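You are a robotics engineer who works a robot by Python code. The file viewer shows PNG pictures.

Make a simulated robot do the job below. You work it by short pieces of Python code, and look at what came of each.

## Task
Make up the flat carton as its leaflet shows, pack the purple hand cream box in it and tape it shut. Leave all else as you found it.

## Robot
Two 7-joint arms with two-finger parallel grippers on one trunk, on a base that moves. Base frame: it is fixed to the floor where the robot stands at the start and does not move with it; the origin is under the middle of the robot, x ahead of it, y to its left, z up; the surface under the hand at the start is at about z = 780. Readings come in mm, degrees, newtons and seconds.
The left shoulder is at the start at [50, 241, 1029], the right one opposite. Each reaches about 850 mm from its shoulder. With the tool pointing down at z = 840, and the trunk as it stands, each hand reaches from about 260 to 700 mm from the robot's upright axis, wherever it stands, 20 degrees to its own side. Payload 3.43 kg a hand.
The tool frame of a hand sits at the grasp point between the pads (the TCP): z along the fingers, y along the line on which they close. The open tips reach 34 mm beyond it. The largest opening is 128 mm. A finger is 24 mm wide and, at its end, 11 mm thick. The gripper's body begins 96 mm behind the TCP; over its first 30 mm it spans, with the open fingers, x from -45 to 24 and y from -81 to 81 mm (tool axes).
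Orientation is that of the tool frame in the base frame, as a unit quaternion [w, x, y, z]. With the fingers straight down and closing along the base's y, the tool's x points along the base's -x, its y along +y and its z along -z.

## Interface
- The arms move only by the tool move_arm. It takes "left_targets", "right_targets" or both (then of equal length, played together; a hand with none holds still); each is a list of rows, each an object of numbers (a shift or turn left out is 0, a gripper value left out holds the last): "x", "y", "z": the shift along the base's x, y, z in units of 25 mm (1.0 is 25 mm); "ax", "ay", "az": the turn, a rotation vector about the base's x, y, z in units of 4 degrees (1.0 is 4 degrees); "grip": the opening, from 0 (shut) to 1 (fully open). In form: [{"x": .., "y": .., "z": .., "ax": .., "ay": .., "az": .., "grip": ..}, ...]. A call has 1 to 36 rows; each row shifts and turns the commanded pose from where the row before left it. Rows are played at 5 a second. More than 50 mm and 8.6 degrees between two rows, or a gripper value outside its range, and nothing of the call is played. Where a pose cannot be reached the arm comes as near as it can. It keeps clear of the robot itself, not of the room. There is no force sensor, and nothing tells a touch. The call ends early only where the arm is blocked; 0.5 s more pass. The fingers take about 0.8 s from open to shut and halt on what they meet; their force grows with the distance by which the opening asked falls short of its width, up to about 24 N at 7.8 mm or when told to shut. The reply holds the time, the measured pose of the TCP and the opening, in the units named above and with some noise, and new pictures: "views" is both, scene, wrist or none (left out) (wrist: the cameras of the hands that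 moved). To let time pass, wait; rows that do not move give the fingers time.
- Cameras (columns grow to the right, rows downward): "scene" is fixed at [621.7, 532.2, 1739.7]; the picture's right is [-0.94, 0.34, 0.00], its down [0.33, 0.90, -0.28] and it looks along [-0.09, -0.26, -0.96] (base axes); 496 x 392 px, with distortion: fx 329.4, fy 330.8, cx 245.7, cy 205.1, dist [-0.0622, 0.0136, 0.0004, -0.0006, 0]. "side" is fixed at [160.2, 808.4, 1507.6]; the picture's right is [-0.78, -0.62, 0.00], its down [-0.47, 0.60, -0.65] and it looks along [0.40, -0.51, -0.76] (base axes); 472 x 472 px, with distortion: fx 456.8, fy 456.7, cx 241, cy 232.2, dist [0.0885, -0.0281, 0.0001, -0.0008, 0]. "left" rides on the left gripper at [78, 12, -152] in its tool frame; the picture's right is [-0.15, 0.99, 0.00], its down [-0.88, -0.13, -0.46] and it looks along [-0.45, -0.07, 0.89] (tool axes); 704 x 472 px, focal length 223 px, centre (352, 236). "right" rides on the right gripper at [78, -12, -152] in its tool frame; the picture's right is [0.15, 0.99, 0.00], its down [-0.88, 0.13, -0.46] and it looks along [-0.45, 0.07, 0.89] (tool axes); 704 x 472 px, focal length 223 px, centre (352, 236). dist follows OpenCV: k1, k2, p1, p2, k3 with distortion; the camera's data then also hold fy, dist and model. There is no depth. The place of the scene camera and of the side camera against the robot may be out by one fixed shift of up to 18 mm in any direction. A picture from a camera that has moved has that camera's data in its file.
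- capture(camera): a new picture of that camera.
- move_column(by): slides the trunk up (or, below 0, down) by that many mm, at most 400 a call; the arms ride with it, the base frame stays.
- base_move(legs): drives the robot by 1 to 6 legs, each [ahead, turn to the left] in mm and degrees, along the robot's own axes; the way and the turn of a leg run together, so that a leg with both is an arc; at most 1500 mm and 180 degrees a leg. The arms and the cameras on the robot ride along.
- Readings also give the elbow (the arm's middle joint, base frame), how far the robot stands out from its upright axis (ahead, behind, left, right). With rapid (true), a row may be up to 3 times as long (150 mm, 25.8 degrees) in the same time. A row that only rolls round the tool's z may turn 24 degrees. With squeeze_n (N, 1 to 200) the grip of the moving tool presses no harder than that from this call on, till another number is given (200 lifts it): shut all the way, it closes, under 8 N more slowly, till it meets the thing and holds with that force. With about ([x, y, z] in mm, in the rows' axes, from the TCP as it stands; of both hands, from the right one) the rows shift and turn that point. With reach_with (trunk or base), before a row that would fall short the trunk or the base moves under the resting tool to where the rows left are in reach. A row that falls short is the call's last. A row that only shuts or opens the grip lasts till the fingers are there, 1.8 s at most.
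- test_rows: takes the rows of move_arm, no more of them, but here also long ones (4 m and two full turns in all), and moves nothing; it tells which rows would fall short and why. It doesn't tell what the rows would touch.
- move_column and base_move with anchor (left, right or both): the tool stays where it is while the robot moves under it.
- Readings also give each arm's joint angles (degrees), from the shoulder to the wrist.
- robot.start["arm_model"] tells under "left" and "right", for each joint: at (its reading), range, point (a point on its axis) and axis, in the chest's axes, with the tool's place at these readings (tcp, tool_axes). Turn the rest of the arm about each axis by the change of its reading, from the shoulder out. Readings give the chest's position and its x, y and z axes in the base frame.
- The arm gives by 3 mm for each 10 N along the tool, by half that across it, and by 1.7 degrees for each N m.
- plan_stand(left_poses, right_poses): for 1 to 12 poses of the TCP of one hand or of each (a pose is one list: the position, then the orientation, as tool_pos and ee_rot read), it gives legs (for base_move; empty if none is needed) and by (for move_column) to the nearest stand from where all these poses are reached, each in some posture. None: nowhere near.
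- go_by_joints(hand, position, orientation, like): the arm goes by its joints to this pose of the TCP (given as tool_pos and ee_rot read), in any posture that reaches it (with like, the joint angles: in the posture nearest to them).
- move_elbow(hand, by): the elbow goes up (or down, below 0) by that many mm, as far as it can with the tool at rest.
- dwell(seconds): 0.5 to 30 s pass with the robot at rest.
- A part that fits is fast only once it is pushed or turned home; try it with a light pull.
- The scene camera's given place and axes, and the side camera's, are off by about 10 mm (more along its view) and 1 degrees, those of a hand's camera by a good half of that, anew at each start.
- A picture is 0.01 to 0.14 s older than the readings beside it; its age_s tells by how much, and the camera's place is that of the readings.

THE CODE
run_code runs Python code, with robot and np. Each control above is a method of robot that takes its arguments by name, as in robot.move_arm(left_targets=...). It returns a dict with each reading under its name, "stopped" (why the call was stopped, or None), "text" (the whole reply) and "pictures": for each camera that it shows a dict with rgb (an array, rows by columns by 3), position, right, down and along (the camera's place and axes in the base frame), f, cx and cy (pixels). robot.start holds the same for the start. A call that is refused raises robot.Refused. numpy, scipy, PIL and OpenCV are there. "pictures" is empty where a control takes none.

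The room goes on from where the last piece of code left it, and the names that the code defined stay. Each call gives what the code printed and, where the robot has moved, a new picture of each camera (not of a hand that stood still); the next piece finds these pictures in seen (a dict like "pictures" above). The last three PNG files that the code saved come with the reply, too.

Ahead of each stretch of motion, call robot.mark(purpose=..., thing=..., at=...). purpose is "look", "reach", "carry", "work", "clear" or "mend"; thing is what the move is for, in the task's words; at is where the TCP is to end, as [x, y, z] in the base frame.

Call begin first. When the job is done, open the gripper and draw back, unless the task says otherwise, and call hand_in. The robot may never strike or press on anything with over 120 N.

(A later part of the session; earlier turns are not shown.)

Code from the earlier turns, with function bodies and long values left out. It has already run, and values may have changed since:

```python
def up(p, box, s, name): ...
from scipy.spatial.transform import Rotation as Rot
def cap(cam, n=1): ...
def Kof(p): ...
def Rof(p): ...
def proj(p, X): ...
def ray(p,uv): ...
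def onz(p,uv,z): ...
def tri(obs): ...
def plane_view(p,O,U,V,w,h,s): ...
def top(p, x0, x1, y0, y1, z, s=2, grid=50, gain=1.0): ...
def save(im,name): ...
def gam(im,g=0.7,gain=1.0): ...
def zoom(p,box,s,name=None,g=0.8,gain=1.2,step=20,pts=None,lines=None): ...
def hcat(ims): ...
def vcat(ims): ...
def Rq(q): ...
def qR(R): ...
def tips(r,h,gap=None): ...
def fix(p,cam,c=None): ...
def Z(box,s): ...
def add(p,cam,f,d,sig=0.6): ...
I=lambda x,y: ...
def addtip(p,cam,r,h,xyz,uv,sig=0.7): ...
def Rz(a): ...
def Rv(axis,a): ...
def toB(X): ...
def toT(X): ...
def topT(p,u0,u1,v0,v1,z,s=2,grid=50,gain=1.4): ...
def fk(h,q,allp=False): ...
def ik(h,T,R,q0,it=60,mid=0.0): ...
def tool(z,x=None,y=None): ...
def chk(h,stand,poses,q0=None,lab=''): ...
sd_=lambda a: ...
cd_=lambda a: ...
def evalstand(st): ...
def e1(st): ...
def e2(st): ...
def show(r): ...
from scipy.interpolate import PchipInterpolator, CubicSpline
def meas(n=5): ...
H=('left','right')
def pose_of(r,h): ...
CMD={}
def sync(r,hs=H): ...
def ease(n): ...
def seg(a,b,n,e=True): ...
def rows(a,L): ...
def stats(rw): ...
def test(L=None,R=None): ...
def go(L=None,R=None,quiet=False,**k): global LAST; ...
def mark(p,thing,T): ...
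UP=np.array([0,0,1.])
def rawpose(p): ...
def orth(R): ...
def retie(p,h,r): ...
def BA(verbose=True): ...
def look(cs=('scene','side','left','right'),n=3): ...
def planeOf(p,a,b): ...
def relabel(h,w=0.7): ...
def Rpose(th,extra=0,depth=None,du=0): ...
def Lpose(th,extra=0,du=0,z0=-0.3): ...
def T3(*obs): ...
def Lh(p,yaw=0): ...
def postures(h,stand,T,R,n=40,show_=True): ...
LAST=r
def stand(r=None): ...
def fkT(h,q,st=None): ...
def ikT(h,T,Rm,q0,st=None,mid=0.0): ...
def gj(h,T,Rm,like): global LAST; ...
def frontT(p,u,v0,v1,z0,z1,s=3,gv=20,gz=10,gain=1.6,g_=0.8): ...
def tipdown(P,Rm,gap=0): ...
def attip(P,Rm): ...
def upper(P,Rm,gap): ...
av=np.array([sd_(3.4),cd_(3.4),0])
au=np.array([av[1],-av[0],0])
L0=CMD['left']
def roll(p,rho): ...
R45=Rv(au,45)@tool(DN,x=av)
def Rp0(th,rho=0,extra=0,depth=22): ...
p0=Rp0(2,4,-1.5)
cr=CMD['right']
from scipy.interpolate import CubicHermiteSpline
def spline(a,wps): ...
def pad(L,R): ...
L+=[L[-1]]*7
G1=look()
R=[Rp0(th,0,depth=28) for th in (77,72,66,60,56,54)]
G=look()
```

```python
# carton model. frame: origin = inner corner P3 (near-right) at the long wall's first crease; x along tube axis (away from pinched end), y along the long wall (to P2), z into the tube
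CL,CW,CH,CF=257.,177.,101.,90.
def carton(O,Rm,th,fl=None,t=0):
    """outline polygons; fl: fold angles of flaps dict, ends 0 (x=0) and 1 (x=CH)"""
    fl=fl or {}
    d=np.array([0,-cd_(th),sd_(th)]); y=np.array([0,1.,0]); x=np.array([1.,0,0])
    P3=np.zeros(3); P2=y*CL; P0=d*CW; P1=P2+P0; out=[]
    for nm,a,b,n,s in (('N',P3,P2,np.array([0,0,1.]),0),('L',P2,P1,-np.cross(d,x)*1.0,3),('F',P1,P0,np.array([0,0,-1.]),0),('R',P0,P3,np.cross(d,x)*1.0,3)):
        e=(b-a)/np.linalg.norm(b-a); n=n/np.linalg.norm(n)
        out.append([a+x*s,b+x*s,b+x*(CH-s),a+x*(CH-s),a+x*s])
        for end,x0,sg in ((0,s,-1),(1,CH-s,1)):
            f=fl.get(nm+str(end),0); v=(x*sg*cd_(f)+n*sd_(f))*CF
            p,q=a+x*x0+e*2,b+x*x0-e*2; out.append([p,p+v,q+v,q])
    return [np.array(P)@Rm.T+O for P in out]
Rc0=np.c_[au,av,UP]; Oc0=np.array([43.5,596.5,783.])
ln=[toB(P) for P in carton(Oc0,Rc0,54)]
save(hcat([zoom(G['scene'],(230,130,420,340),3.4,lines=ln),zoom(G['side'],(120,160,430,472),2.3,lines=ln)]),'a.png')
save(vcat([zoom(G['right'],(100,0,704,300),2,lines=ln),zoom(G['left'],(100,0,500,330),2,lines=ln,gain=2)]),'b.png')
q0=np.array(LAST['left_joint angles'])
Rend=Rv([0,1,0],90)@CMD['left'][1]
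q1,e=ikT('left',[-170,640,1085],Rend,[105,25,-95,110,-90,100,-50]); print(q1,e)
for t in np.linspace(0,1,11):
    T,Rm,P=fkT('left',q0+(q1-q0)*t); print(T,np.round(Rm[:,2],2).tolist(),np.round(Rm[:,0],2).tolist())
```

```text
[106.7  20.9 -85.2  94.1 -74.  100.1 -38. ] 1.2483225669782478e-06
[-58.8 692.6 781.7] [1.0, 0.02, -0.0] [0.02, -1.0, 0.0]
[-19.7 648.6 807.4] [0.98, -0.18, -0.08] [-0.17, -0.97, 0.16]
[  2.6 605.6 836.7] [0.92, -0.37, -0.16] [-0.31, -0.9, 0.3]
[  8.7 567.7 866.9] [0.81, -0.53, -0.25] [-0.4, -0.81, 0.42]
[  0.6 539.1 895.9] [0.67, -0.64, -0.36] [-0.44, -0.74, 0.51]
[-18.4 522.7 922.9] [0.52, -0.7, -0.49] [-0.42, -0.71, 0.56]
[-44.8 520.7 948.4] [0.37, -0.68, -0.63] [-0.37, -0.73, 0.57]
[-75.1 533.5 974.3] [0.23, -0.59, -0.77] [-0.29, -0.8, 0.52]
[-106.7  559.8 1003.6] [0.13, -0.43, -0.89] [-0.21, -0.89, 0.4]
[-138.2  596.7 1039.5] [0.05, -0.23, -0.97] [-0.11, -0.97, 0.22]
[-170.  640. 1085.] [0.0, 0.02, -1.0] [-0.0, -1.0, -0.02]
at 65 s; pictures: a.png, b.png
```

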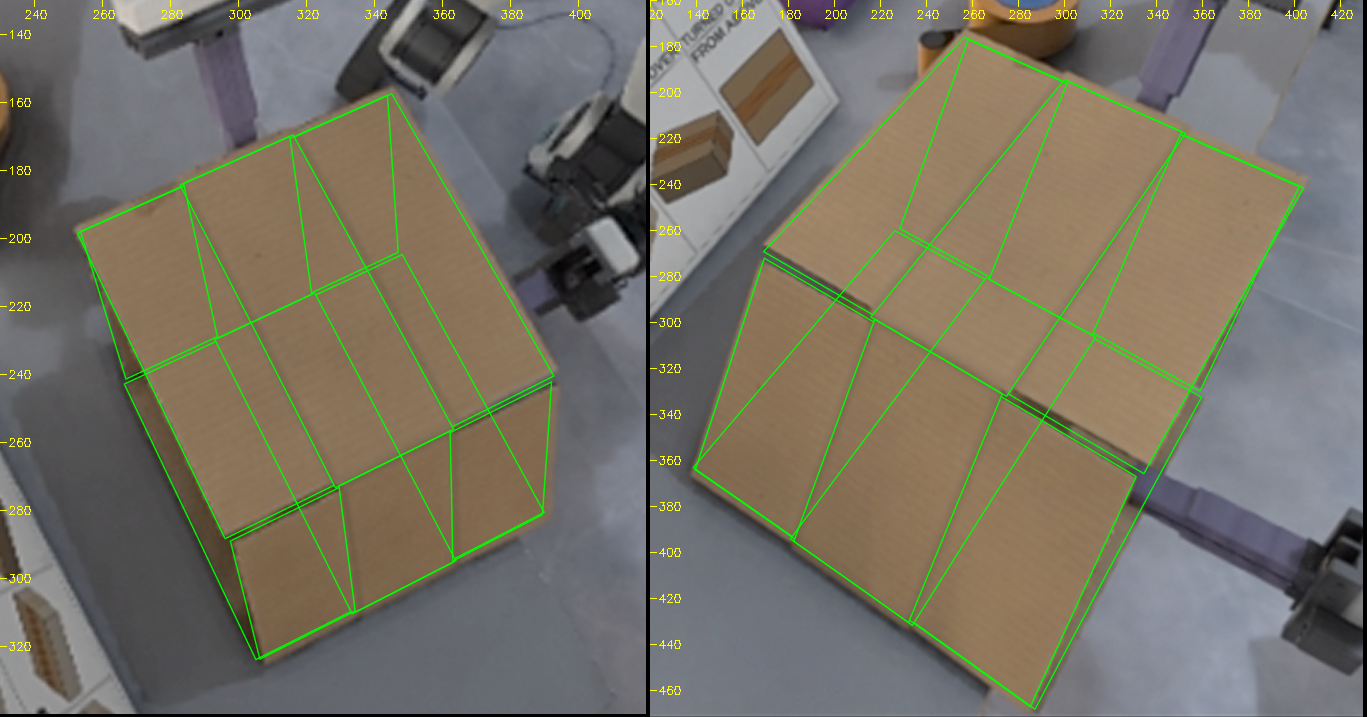

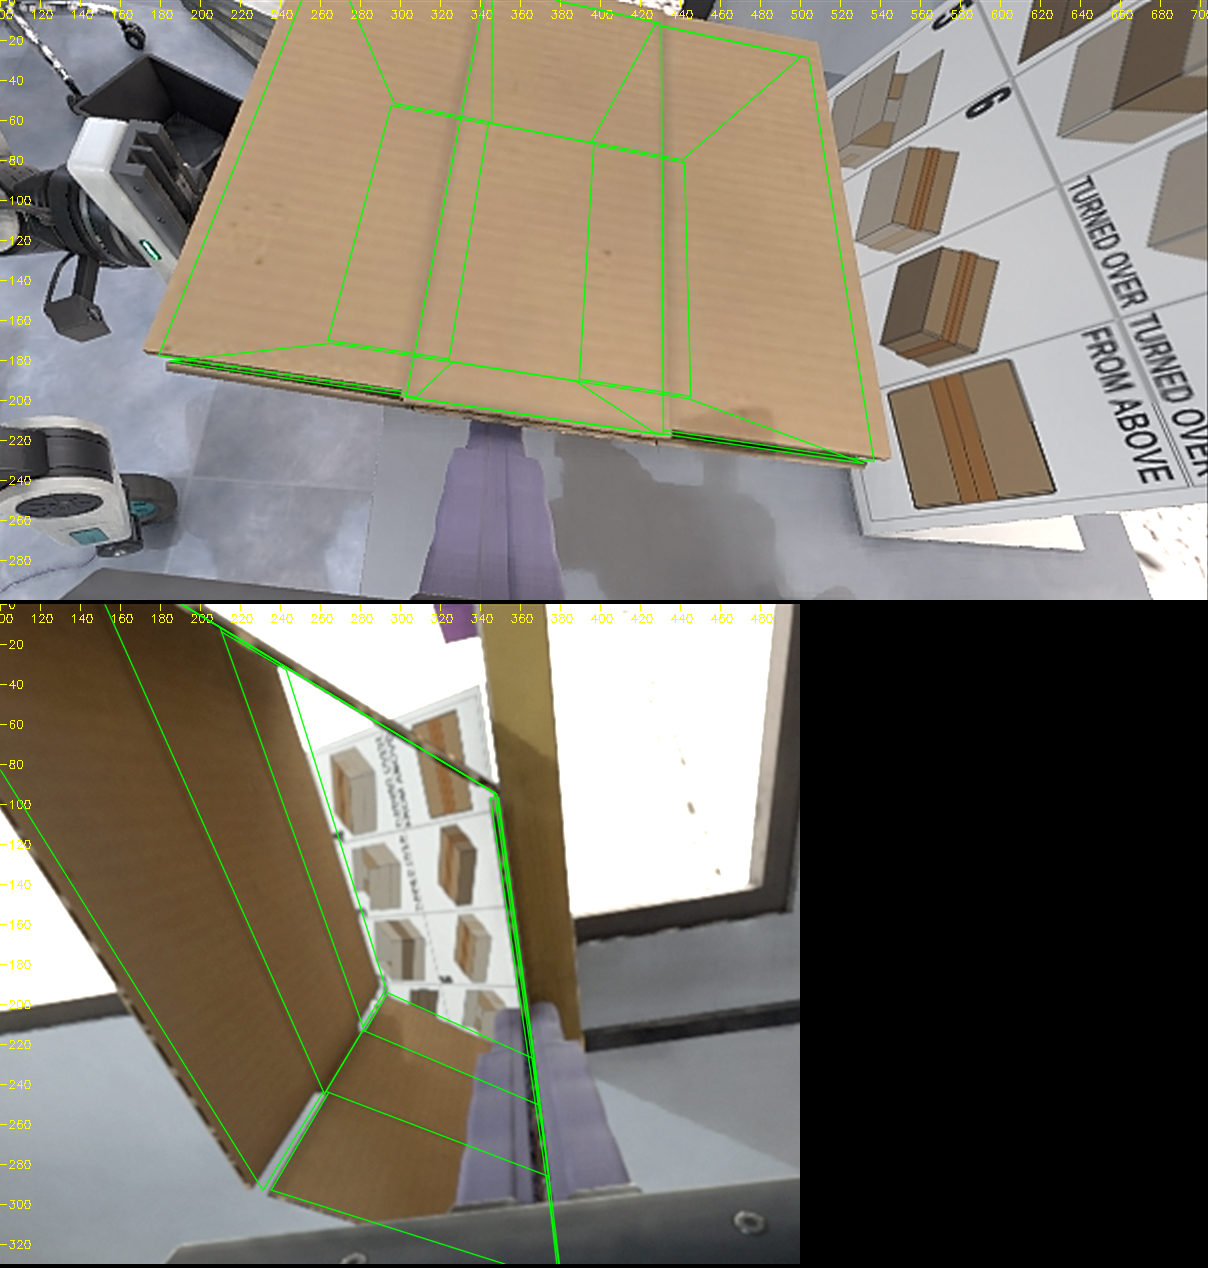

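```python
Lg=CMD['left']
Orel=Lg[1].T@(Oc0-Lg[0]); Rrel=Lg[1].T@Rc0
def cart_from(p): return p[0]+p[1]@Orel, p[1]@Rrel
def standpath(vmid,yawmid,n=30,end=(-150,700,1078),pm=32):
    t=ease(n); out=[]
    for s in t:
        p=np.interp(s,[0,.1,1],[0,0,90])
        w=np.interp(p,[0,pm*.7,pm*1.3,90],[0,1,1,0])
        yaw=yawmid*w
        Rm=Rz(yaw)@Rv([0,1,0],p)@Lg[1]
        u=np.interp(p,[0,90],[Lg[0][0],end[0]]); v=np.interp(p,[0,90],[Lg[0][1],end[1]]); v=v+(vmid-v)*w
        z=781.5+296*sd_(p)+min(s/.1,1)*np.interp(p,[0,60,90],[25,25,end[2]-1077.5+15])
        out.append((np.array([u,v,z]),Rm,0.0))
    return out
def simik(h,P,q=None,st=None,every=3):
    q=np.array(LAST[h+'_joint angles']) if q is None else q
    for i,p in enumerate(P):
        q,e=ikT(h,p[0],p[1],q,st)
        if i%every==every-1: print(np.round(p[0]),np.round(q).astype(int),'%.1f'%e)
    return q
for vm,ym in [(692,0),(692,-20),(692,-40),(780,-10),(780,-25),(850,-10)]:
    print('---',vm,ym); P=standpath(vm,ym); test(P)
simik('left',standpath(780,-25));
```

```text
--- 692 0
left 30 max 19 mm 4.2 deg
left hand would fall short: row 18, 19, 20, 21, 22, 23, 24, 25, 26 (row 18: joint 3, 7 at its end (1 is at the shoulder); short by 12.0 mm and 4.0 degrees; another posture of the arm reaches the last pose; with reach_with the robot looks for a place from which the rows are in reach)
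--- 692 -20
left 30 max 19 mm 5.1 deg
every row is in reach
--- 692 -40
left 30 max 19 mm 7.8 deg
every row is in reach
--- 780 -10
left 30 max 24 mm 4.2 deg
every row is in reach
--- 780 -25
left 30 max 24 mm 5.7 deg
every row is in reach
--- 850 -10
left 30 max 33 mm 4.2 deg
every row is in reach
[-58. 691. 798.] [  52   27 -114   83  -61  -64 -135] 0.0
[-63. 712. 833.] [  61   36 -116   95  -58  -54 -136] 0.0
[-74. 754. 887.] [  78   51 -119  104  -59  -26 -131] 0.0
[-86. 780. 944.] [ 103   55 -131  107  -59   -4 -122] 0.0
[-99. 780. 997.] [ 128   48 -146  111  -70    9  -95] 0.0
[-112.  761. 1041.] [ 140   38 -146  112  -67   24  -79] 0.0
[-124.  741. 1072.] [ 144   30 -141  107  -56   41  -74] 0.0
[-134.  724. 1087.] [ 144   22 -138  100  -47   55  -72] 0.0
[-143.  710. 1093.] [ 143   17 -137   93  -41   65  -70] 0.0
[-150.  700. 1093.] [ 141   13 -136   88  -37   72  -68] 0.0
at 65 s; pictures: scene, side
```

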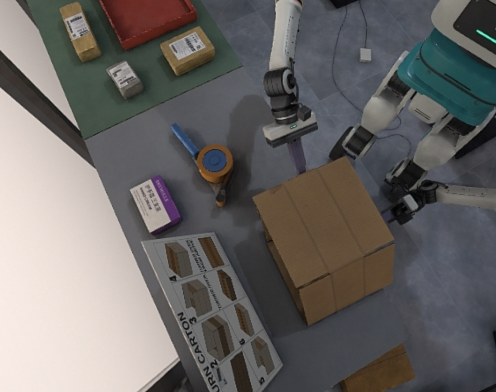

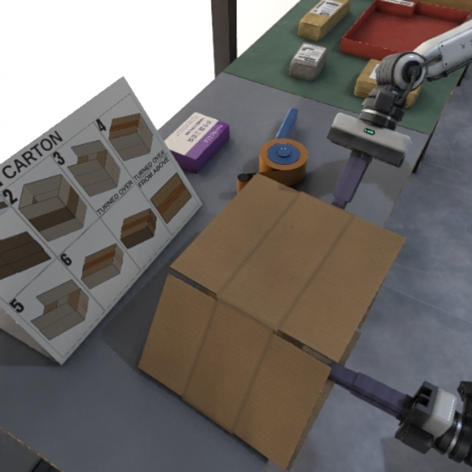

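```python
def Rfollow(O,Rc,th,Rm,xc=45,rho=150,extra=0):
    d=np.array([0,-cd_(th),sd_(th)]); n=np.array([0,-sd_(th),-cd_(th)])
    c=O+Rc@(np.array([xc,0,0])+d*rho+n*(3-extra))
    pts=np.array([[x,y,34.] for x in (-11.5,11.5) for y in (-9.5,9.5)])@Rm.T
    nn=Rc@n; ctr=Rm@np.array([11.5,0,34.]); k=(pts@nn).min()-ctr@nn
    return (c-ctr-nn*k,Rm,0.0)
L=[];R=[]
n=32
for i,s in enumerate(ease(n)):
    p=np.interp(s,[0,.14,1],[0,0,90])
    w=float(PchipInterpolator([0,24,42,90],[0,1,1,0])(p)); yaw=-25*w+3.4*p/90
    Rm=Rz(yaw)@Rv(av,p)@Lg[1]
    u=np.interp(p,[0,90],[Lg[0][0],-185]); v=float(PchipInterpolator([0,30,90],[Lg[0][1],725,560])(p))
    z=781.5+296*sd_(p)+min(s/.14,1)*np.interp(p,[0,60,90],[35,28,16])
    pl=(np.array([u,v,z]),Rm,0.0); L.append(pl)
    O,Rc=cart_from(pl)
    th=np.interp(s,[0,.25],[54,88])
    R.append(Rfollow(O,Rc,th,Rz(yaw)@R45,xc=np.interp(s,[0,.5],[24,45]),rho=152))
print(R[0][0],CMD['right'][0],R[-1][0],cart_from(L[-1]))
print('lowest',[round(min(P[:,2].min() for P in carton(*cart_from(p),88))) for p in L])
ok=test(L,R)
simik('left',L,every=4);simik('right',R,every=4);
```

```text
[ 61.1 476.3 928. ] [ 71.3 468.2 920.6] [-31.7 430.4 957.5] (array([-183.5,  471.2,  986.6]), array([[ 0., -0.,  1.],
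       [-0.,  1.,  0.],
       [-1.,  0.,  0.]]))
lowest [787, 792, 798, 804, 811, 818, 818, 817, 816, 816, 815, 815, 814, 813, 813, 812, 811, 811, 810, 810, 809, 808, 806, 805, 803, 802, 801, 799, 798, 797, 796, 796]
left 32 max 20 mm 6.1 deg
right 32 max 16 mm 5.0 deg
every row is in reach
[-58. 691. 802.] [  53   27 -114   84  -61  -64 -136] 0.0
[-67. 705. 850.] [  65   39 -117   99  -59  -49 -137] 0.0
[-88. 723. 923.] [  92   52 -126  112  -43  -20 -144] 0.0
[-111.  722.  993.] [ 128   42 -147  121   11  -14 -172] 5.5
[-134.  698. 1049.] [ 145   24 -147  131   41  -25 -172] 49.6
[-155.  655. 1082.] [ 162    3 -147  132   68  -16 -172] 71.2
[-173.  604. 1094.] [ 170   -8 -147  133   84   -4 -172] 103.1
[-185.  560. 1094.] [ 162  -17 -145   93   -2   63  -74] 0.0
[ 65. 497. 957.] [ 87  51 -96  86 -62  44 -43] 0.0
[  50.  527. 1000.] [  98   50 -103   96  -76   38  -13] 0.0
[  23.  520. 1028.] [ 108   51 -110  110 -100   39   27] 0.0
[  21.  510. 1037.] [ 110   53 -110  111  -97   40   24] 0.0
[   6.  492. 1033.] [ 110   58 -110  115  -96   39   20] 0.0
[  -4.  473. 1012.] [ 107   62 -110  115  -86   37    1] 0.0
[-17. 452. 983.] [ 101   66 -109  113  -74   37  -22] 0.0
[-32. 430. 957.] [  96   69 -107  111  -64   40  -41] 0.0
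at 65 s; pictures: scene, side
```

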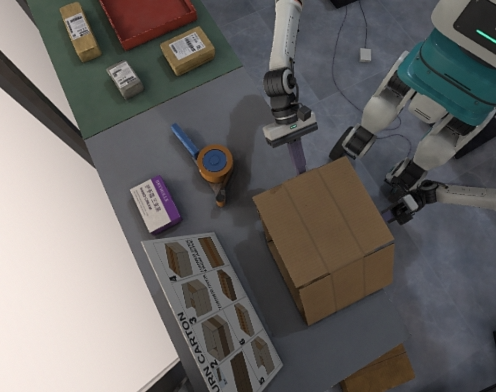

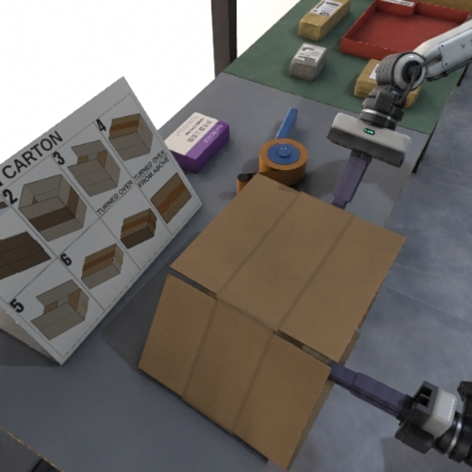

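```python
def mkstand(vm,ym):
    L=[];R=[]
    for i,s in enumerate(ease(32)):
        p=np.interp(s,[0,.14,1],[0,0,90])
        w=float(PchipInterpolator([0,24,42,90],[0,1,1,0])(p)); yaw=ym*w+3.4*p/90
        Rm=Rz(yaw)@Rv(av,p)@Lg[1]
        u=np.interp(p,[0,90],[Lg[0][0],-175]); v=float(PchipInterpolator([0,30,90],[Lg[0][1],vm,590])(p))
        z=781.5+296*sd_(p)+min(s/.14,1)*np.interp(p,[0,60,90],[35,28,16])
        pl=(np.array([u,v,z]),Rm,0.0); L.append(pl)
        O,Rc=cart_from(pl)
        R.append(Rfollow(O,Rc,np.interp(s,[0,.25],[54,88]),Rz(yaw)@R45,xc=np.interp(s,[0,.5],[34,45]),rho=152))
    return L,R
L,R=mkstand(750,-32)
q=np.array(LAST['left_joint angles']); worst=0
for p in L:
    q,e=ikT('left',p[0],p[1],q); worst=max(worst,e)
print(worst,q)
if test(L,R) and worst<1:
    mark('carry','carton',L[-1][0]); go(L,R)
```

```text
0.1580041467872277 [ 142.9    2.7 -125.7   92.4  -36.9   71.9  -51.5]
left 32 max 21 mm 7.3 deg
right 32 max 19 mm 6.5 deg
every row is in reach
t 73.0 stopped None
left T [-173.6  590.  1093.2] z [0.0, 0.07, -1.0] x [-0.0, -1.0, -0.07] gap 2.4 q [ 133    9 -113   93  -50   80  -43] el [-389.8  775.8 1382.6]
right T [-20.7 460.1 956.5] z [-0.0, 0.71, -0.71] x [-0.0, 0.71, 0.71] gap 0.0 q [  95   63 -107  107  -65   38  -38] el [-154.3   31.7 1187.3]
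base [-538.6  417.  1179.4] hd 23.3
left meas-cmd [ 1.4  0.  -0.3] [-0.1  0.  -0.1] gap 2.4
right meas-cmd [ 1.  -0.4 -1. ] [-0.  -0.1  0.1] gap 0.0
at 73 s; pictures: scene, right, left, side
```

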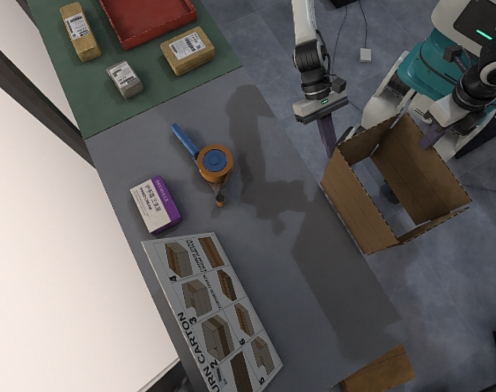

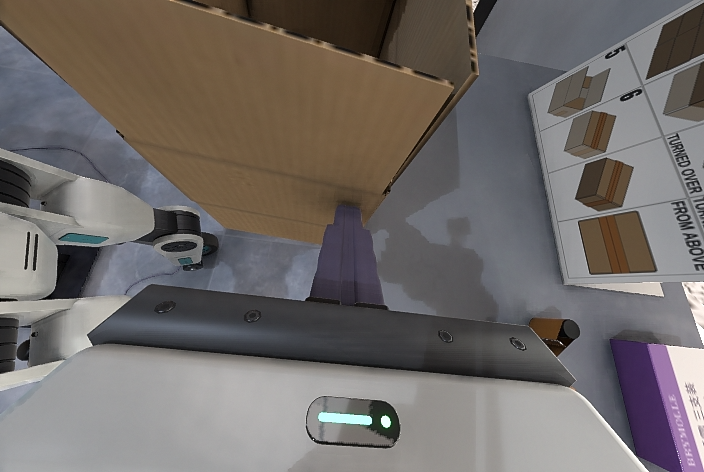

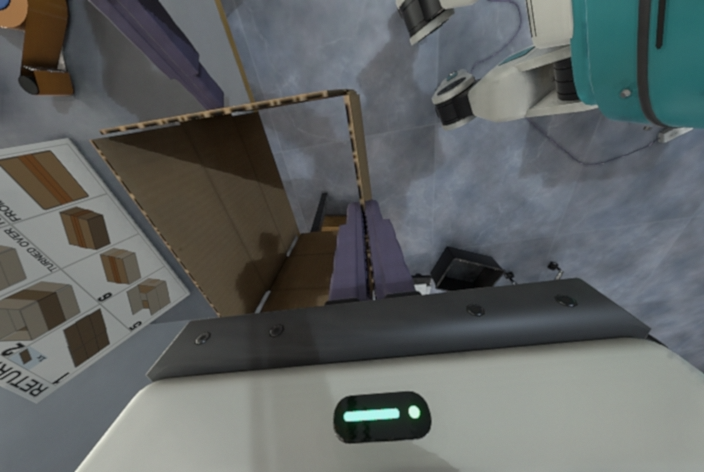

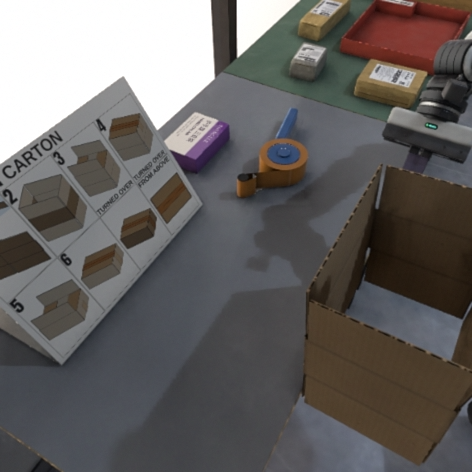

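```python
G=look()
def ovl(G,polys,name1='a.png',name2='b.png',bs=(230,90,496,340),bd=(150,120,472,472)):
    ln=[toB(P) for P in polys]
    save(hcat([zoom(G['scene'],bs,2.8,lines=ln,gain=1.5),zoom(G['side'],bd,2.1,lines=ln,gain=1.5)]),name1)
    ims=[zoom(G[h],(0,0,704,340),1.9,lines=ln,gain=1.3 if h=='right' else 1.8) for h in H if h in G]
    if ims: save(vcat(ims),name2)
O,Rc=cart_from(CMD['left'])
ovl(G,carton(O,Rc,88))
```

```text
at 73 s; pictures: a.png, b.png
```

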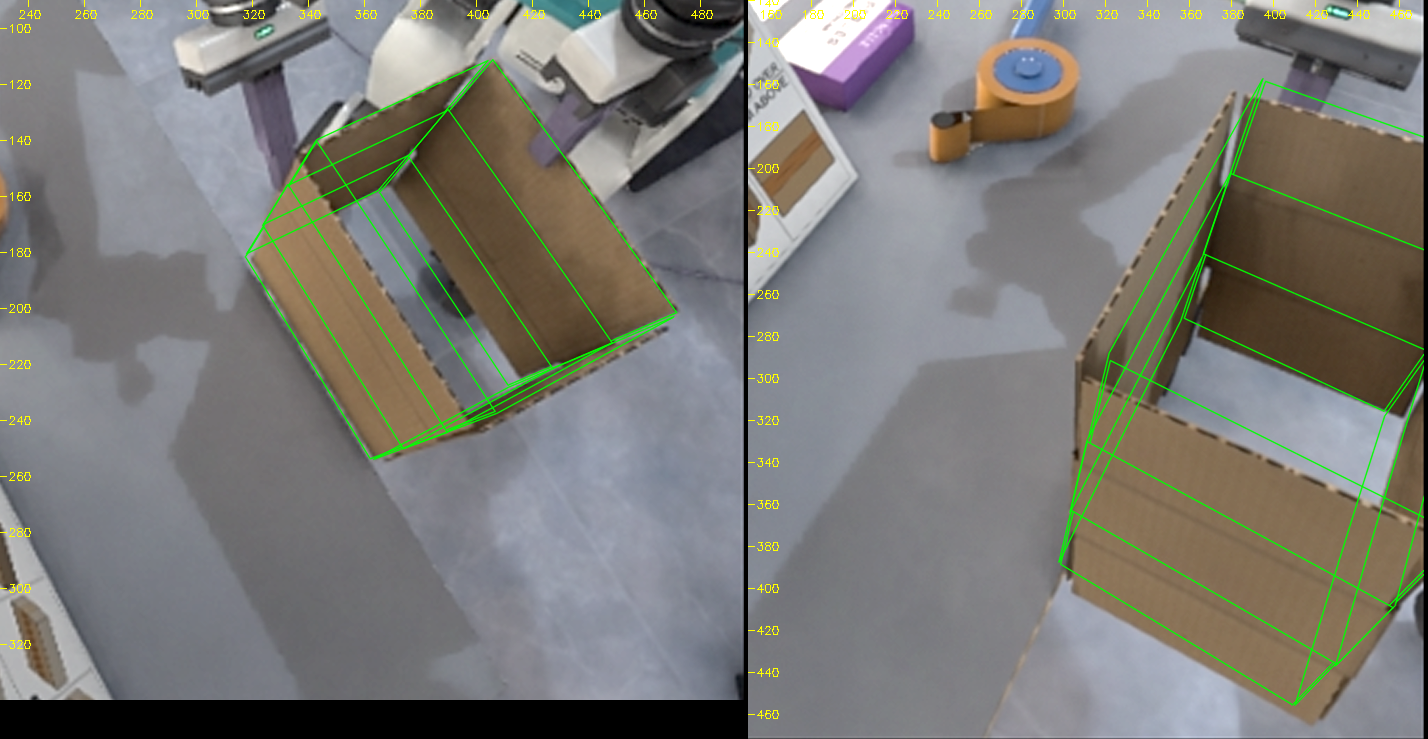

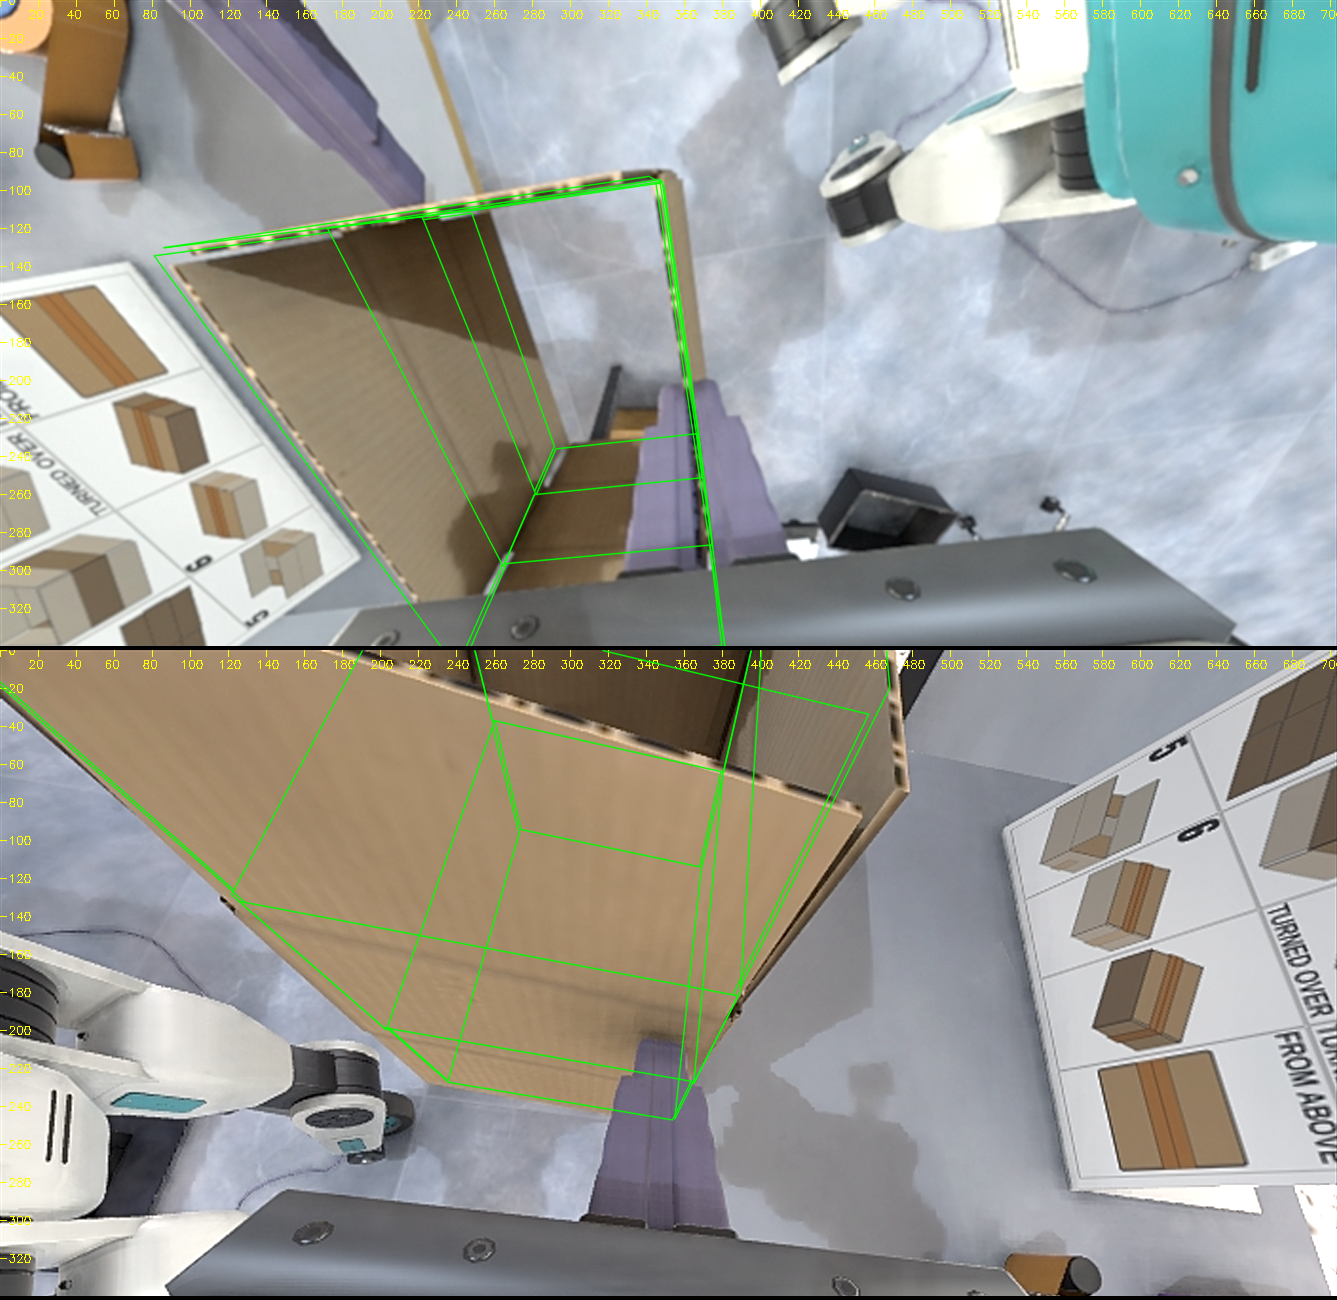

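```python
DROOP=5.0
def cart_from(p): return p[0]+p[1]@Orel, p[1]@Rrel@Rv([0,1,0],DROOP)
O,Rc=cart_from(CMD['left'])
ovl(G,carton(O,Rc,90,{'N0':-DROOP}))
print(O,Rc,min(P[:,2].min() for P in carton(O,Rc,90)))
```

```text
[-173.5  501.2  986.6] [[-0.1 -0.   1. ]
 [ 0.   1.   0. ]
 [-1.   0.  -0.1]] 780.8524088295828
at 73 s; pictures: a.png, b.png
```

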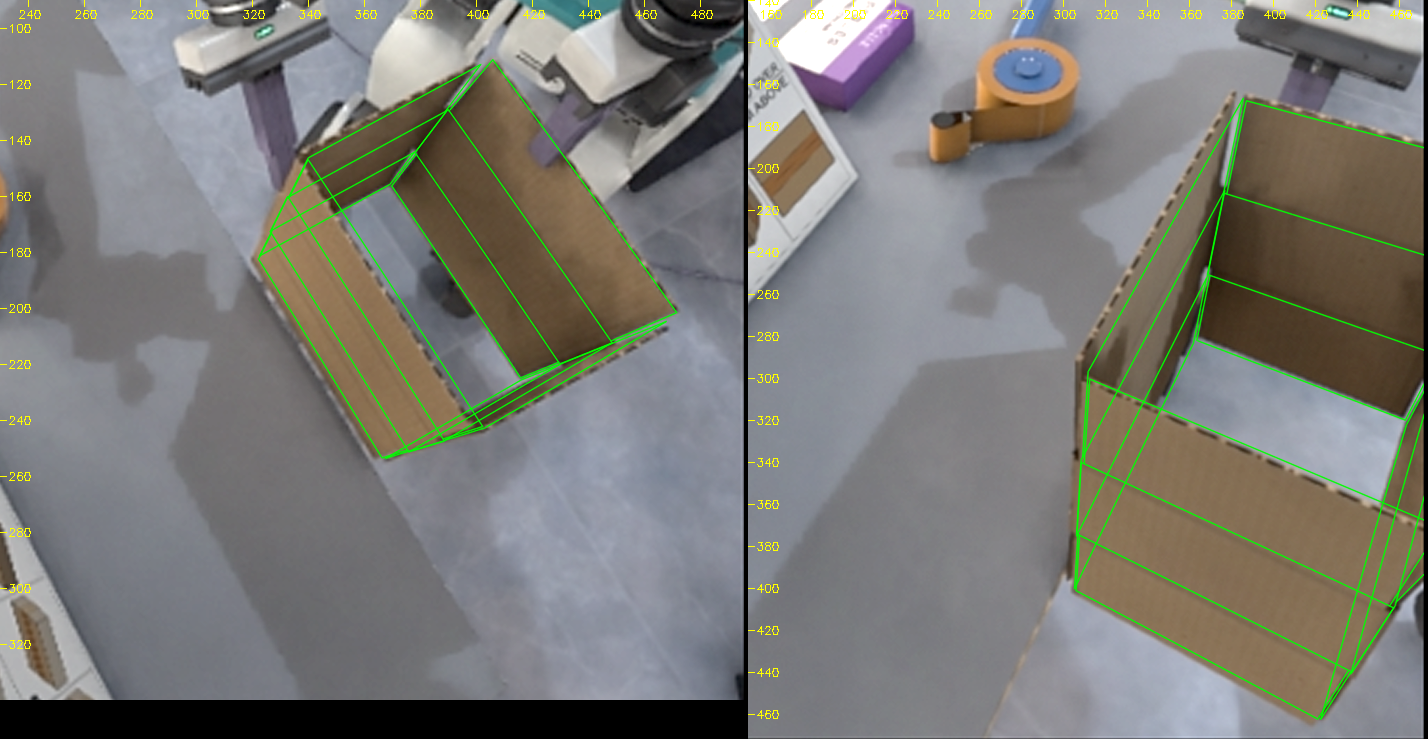

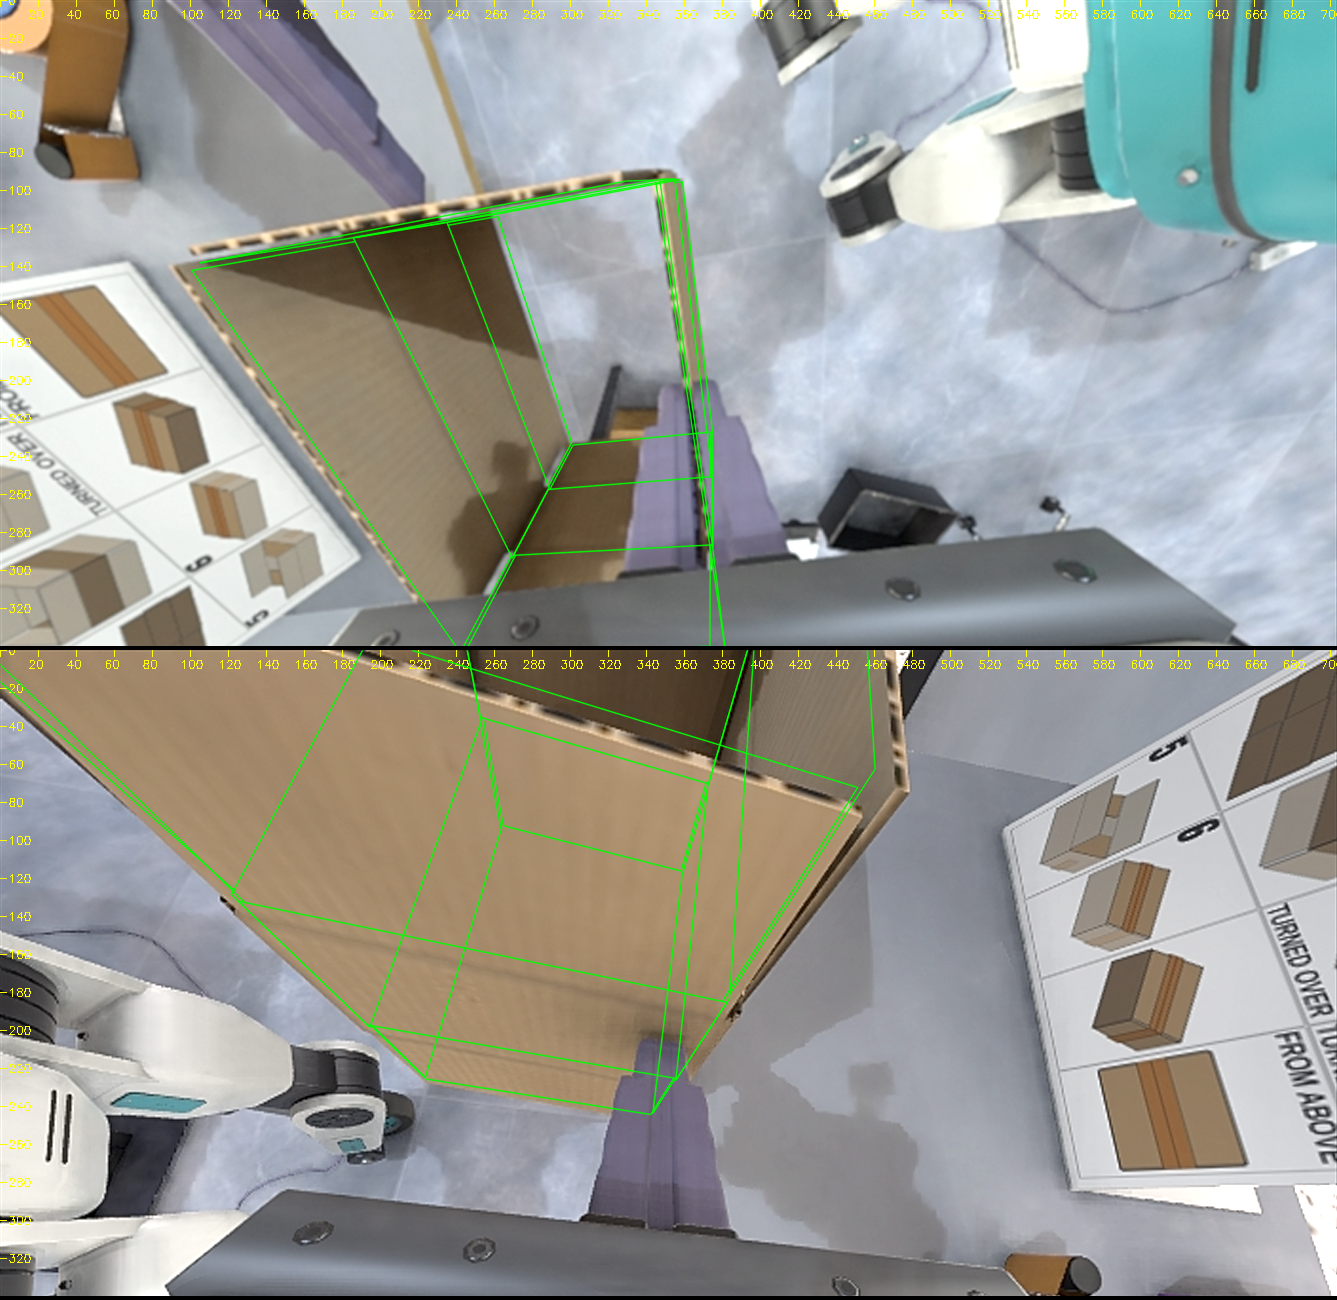

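```python
CW=179.
def Lfor(O,Rc):
    Rm=Rc@Rv([0,1,0],-DROOP)@Rrel.T; return (np.array(O,float)-Rm@Orel,Rm,0.0)
RcU=np.array([[0,0,1],[0,1,0],[-1,0,0.]])
O1=np.array([-195,425,992.])
L=seg(CMD['left'],Lfor(O1,RcU),5)
R=[Rfollow(*cart_from(p),90,R45@np.eye(3) if 0 else Rz(3.4)@R45,xc=45,rho=152) for p in L]
print(R[0][0],CMD['right'][0])
if test(L,R):
    mark('carry','carton',L[-1][0]+[230,98,0]); go(L,R,quiet=True)
    b0=stand(); c0={h:CMD[h] for h in H}
    r=robot.base_move(legs=[[250,0]]); LAST=r; show(r); sync(r)
    print(b0,stand(),cart_from(CMD['left']))
```

```text
[-28.5 454.5 947.1] [-21.7 460.4 957.5]
left 5 max 20 mm 1.2 deg
right 5 max 20 mm 0.0 deg
every row is in reach
left meas-cmd [ 1.3 -0.7 -0.1] [-0.2  0.2 -0.2] gap 2.4
right meas-cmd [ 1.5 -0.3  0.4] [-0.  -0.1  0.1] gap 0.0
t 76.6 stopped None
left T [  26.1  612.6 1097.9] z [0.08, 0.08, -0.99] x [0.01, -1.0, -0.08] gap 2.4 q [ 138    2 -108   98  -48   74  -30] el [-159.1  834.7 1407.7]
right T [190.8 488.7 963.1] z [-0.0, 0.71, -0.71] x [-0.0, 0.71, 0.71] gap 0.0 q [  95   77 -105  114  -63   44  -45] el [  26.6   78.1 1183.2]
base [-309.3  516.7 1178.6] hd 22.9
(np.float64(-542.4443399905167), np.float64(420.0381275191184), np.float64(23.04097213916087), np.float64(1179.1999999999998)) (np.float64(-310.2607753643113), np.float64(518.0398230017408), np.float64(23.04399349544085), np.float64(1178.5999999999997)) (array([ 36.1, 523.9, 991.4]), array([[-0.,  0.,  1.],
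       [ 0.,  1., -0.],
       [-1.,  0., -0.]]))
at 77 s; pictures: scene, right, left, side
```

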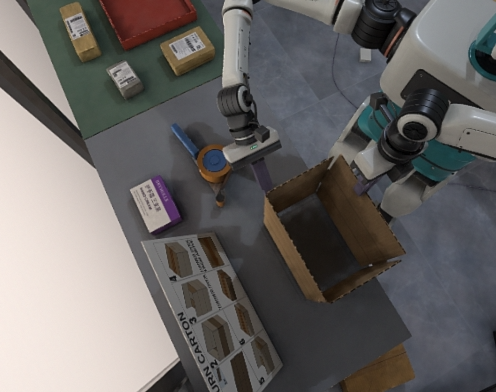

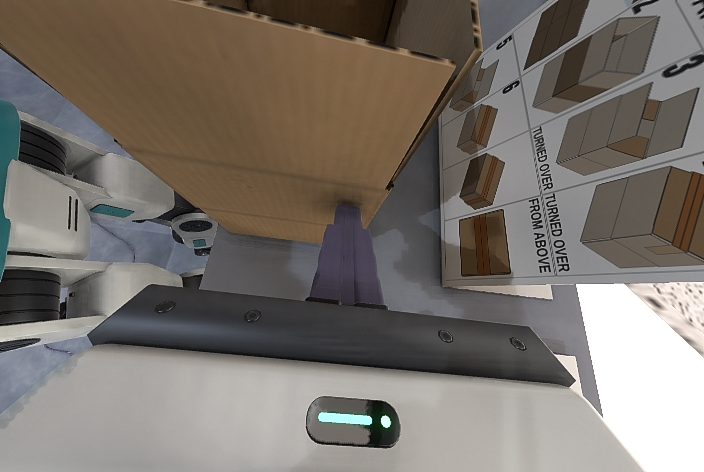

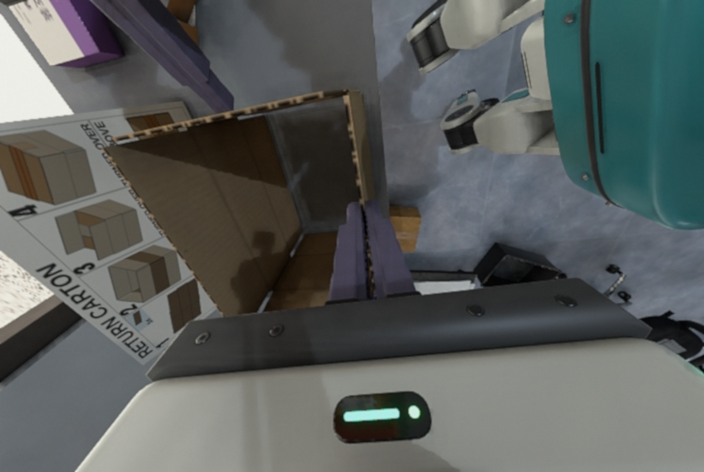

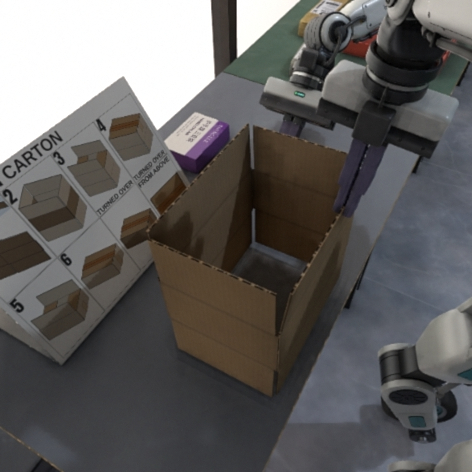

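```python
O,Rc=cart_from(CMD['left'])
RR45=tool([0,.707,-.707],x=[0,1,0])
R=[Rfollow(O,Rc,th,Rz(0.5*(90-th))@RR45,xc=45,rho=152) for th in (88,83,77,70,64,60)]
mark('clear','carton',R[-1][0]); go(None,R)
G=look()
ovl(G,carton(O,Rc,60,{'N0':-DROOP}))
```

```text
t 78.6 stopped None
left T [  26.5  612.6 1098.1] z [0.08, 0.07, -0.99] x [0.0, -1.0, -0.07] gap 2.4 q [ 138    2 -108   98  -48   74  -31] el [-161.   831.  1408.9]
right T [169.7 408.7 961.3] z [-0.19, 0.68, -0.71] x [-0.18, 0.68, 0.71] gap 0.0 q [  92   85 -102  108  -49   62  -74] el [  -8.9   49.  1173.7]
base [-308.8  516.9 1178.7] hd 22.9
left meas-cmd [0.4 0.  0.2] [-0.2 -0.3 -0.1] gap 2.4
right meas-cmd [-1.2  0.3  0.1] [-0.1  0.1  0.2] gap 0.0
at 79 s; pictures: scene, right, side, a.png, b.png
```

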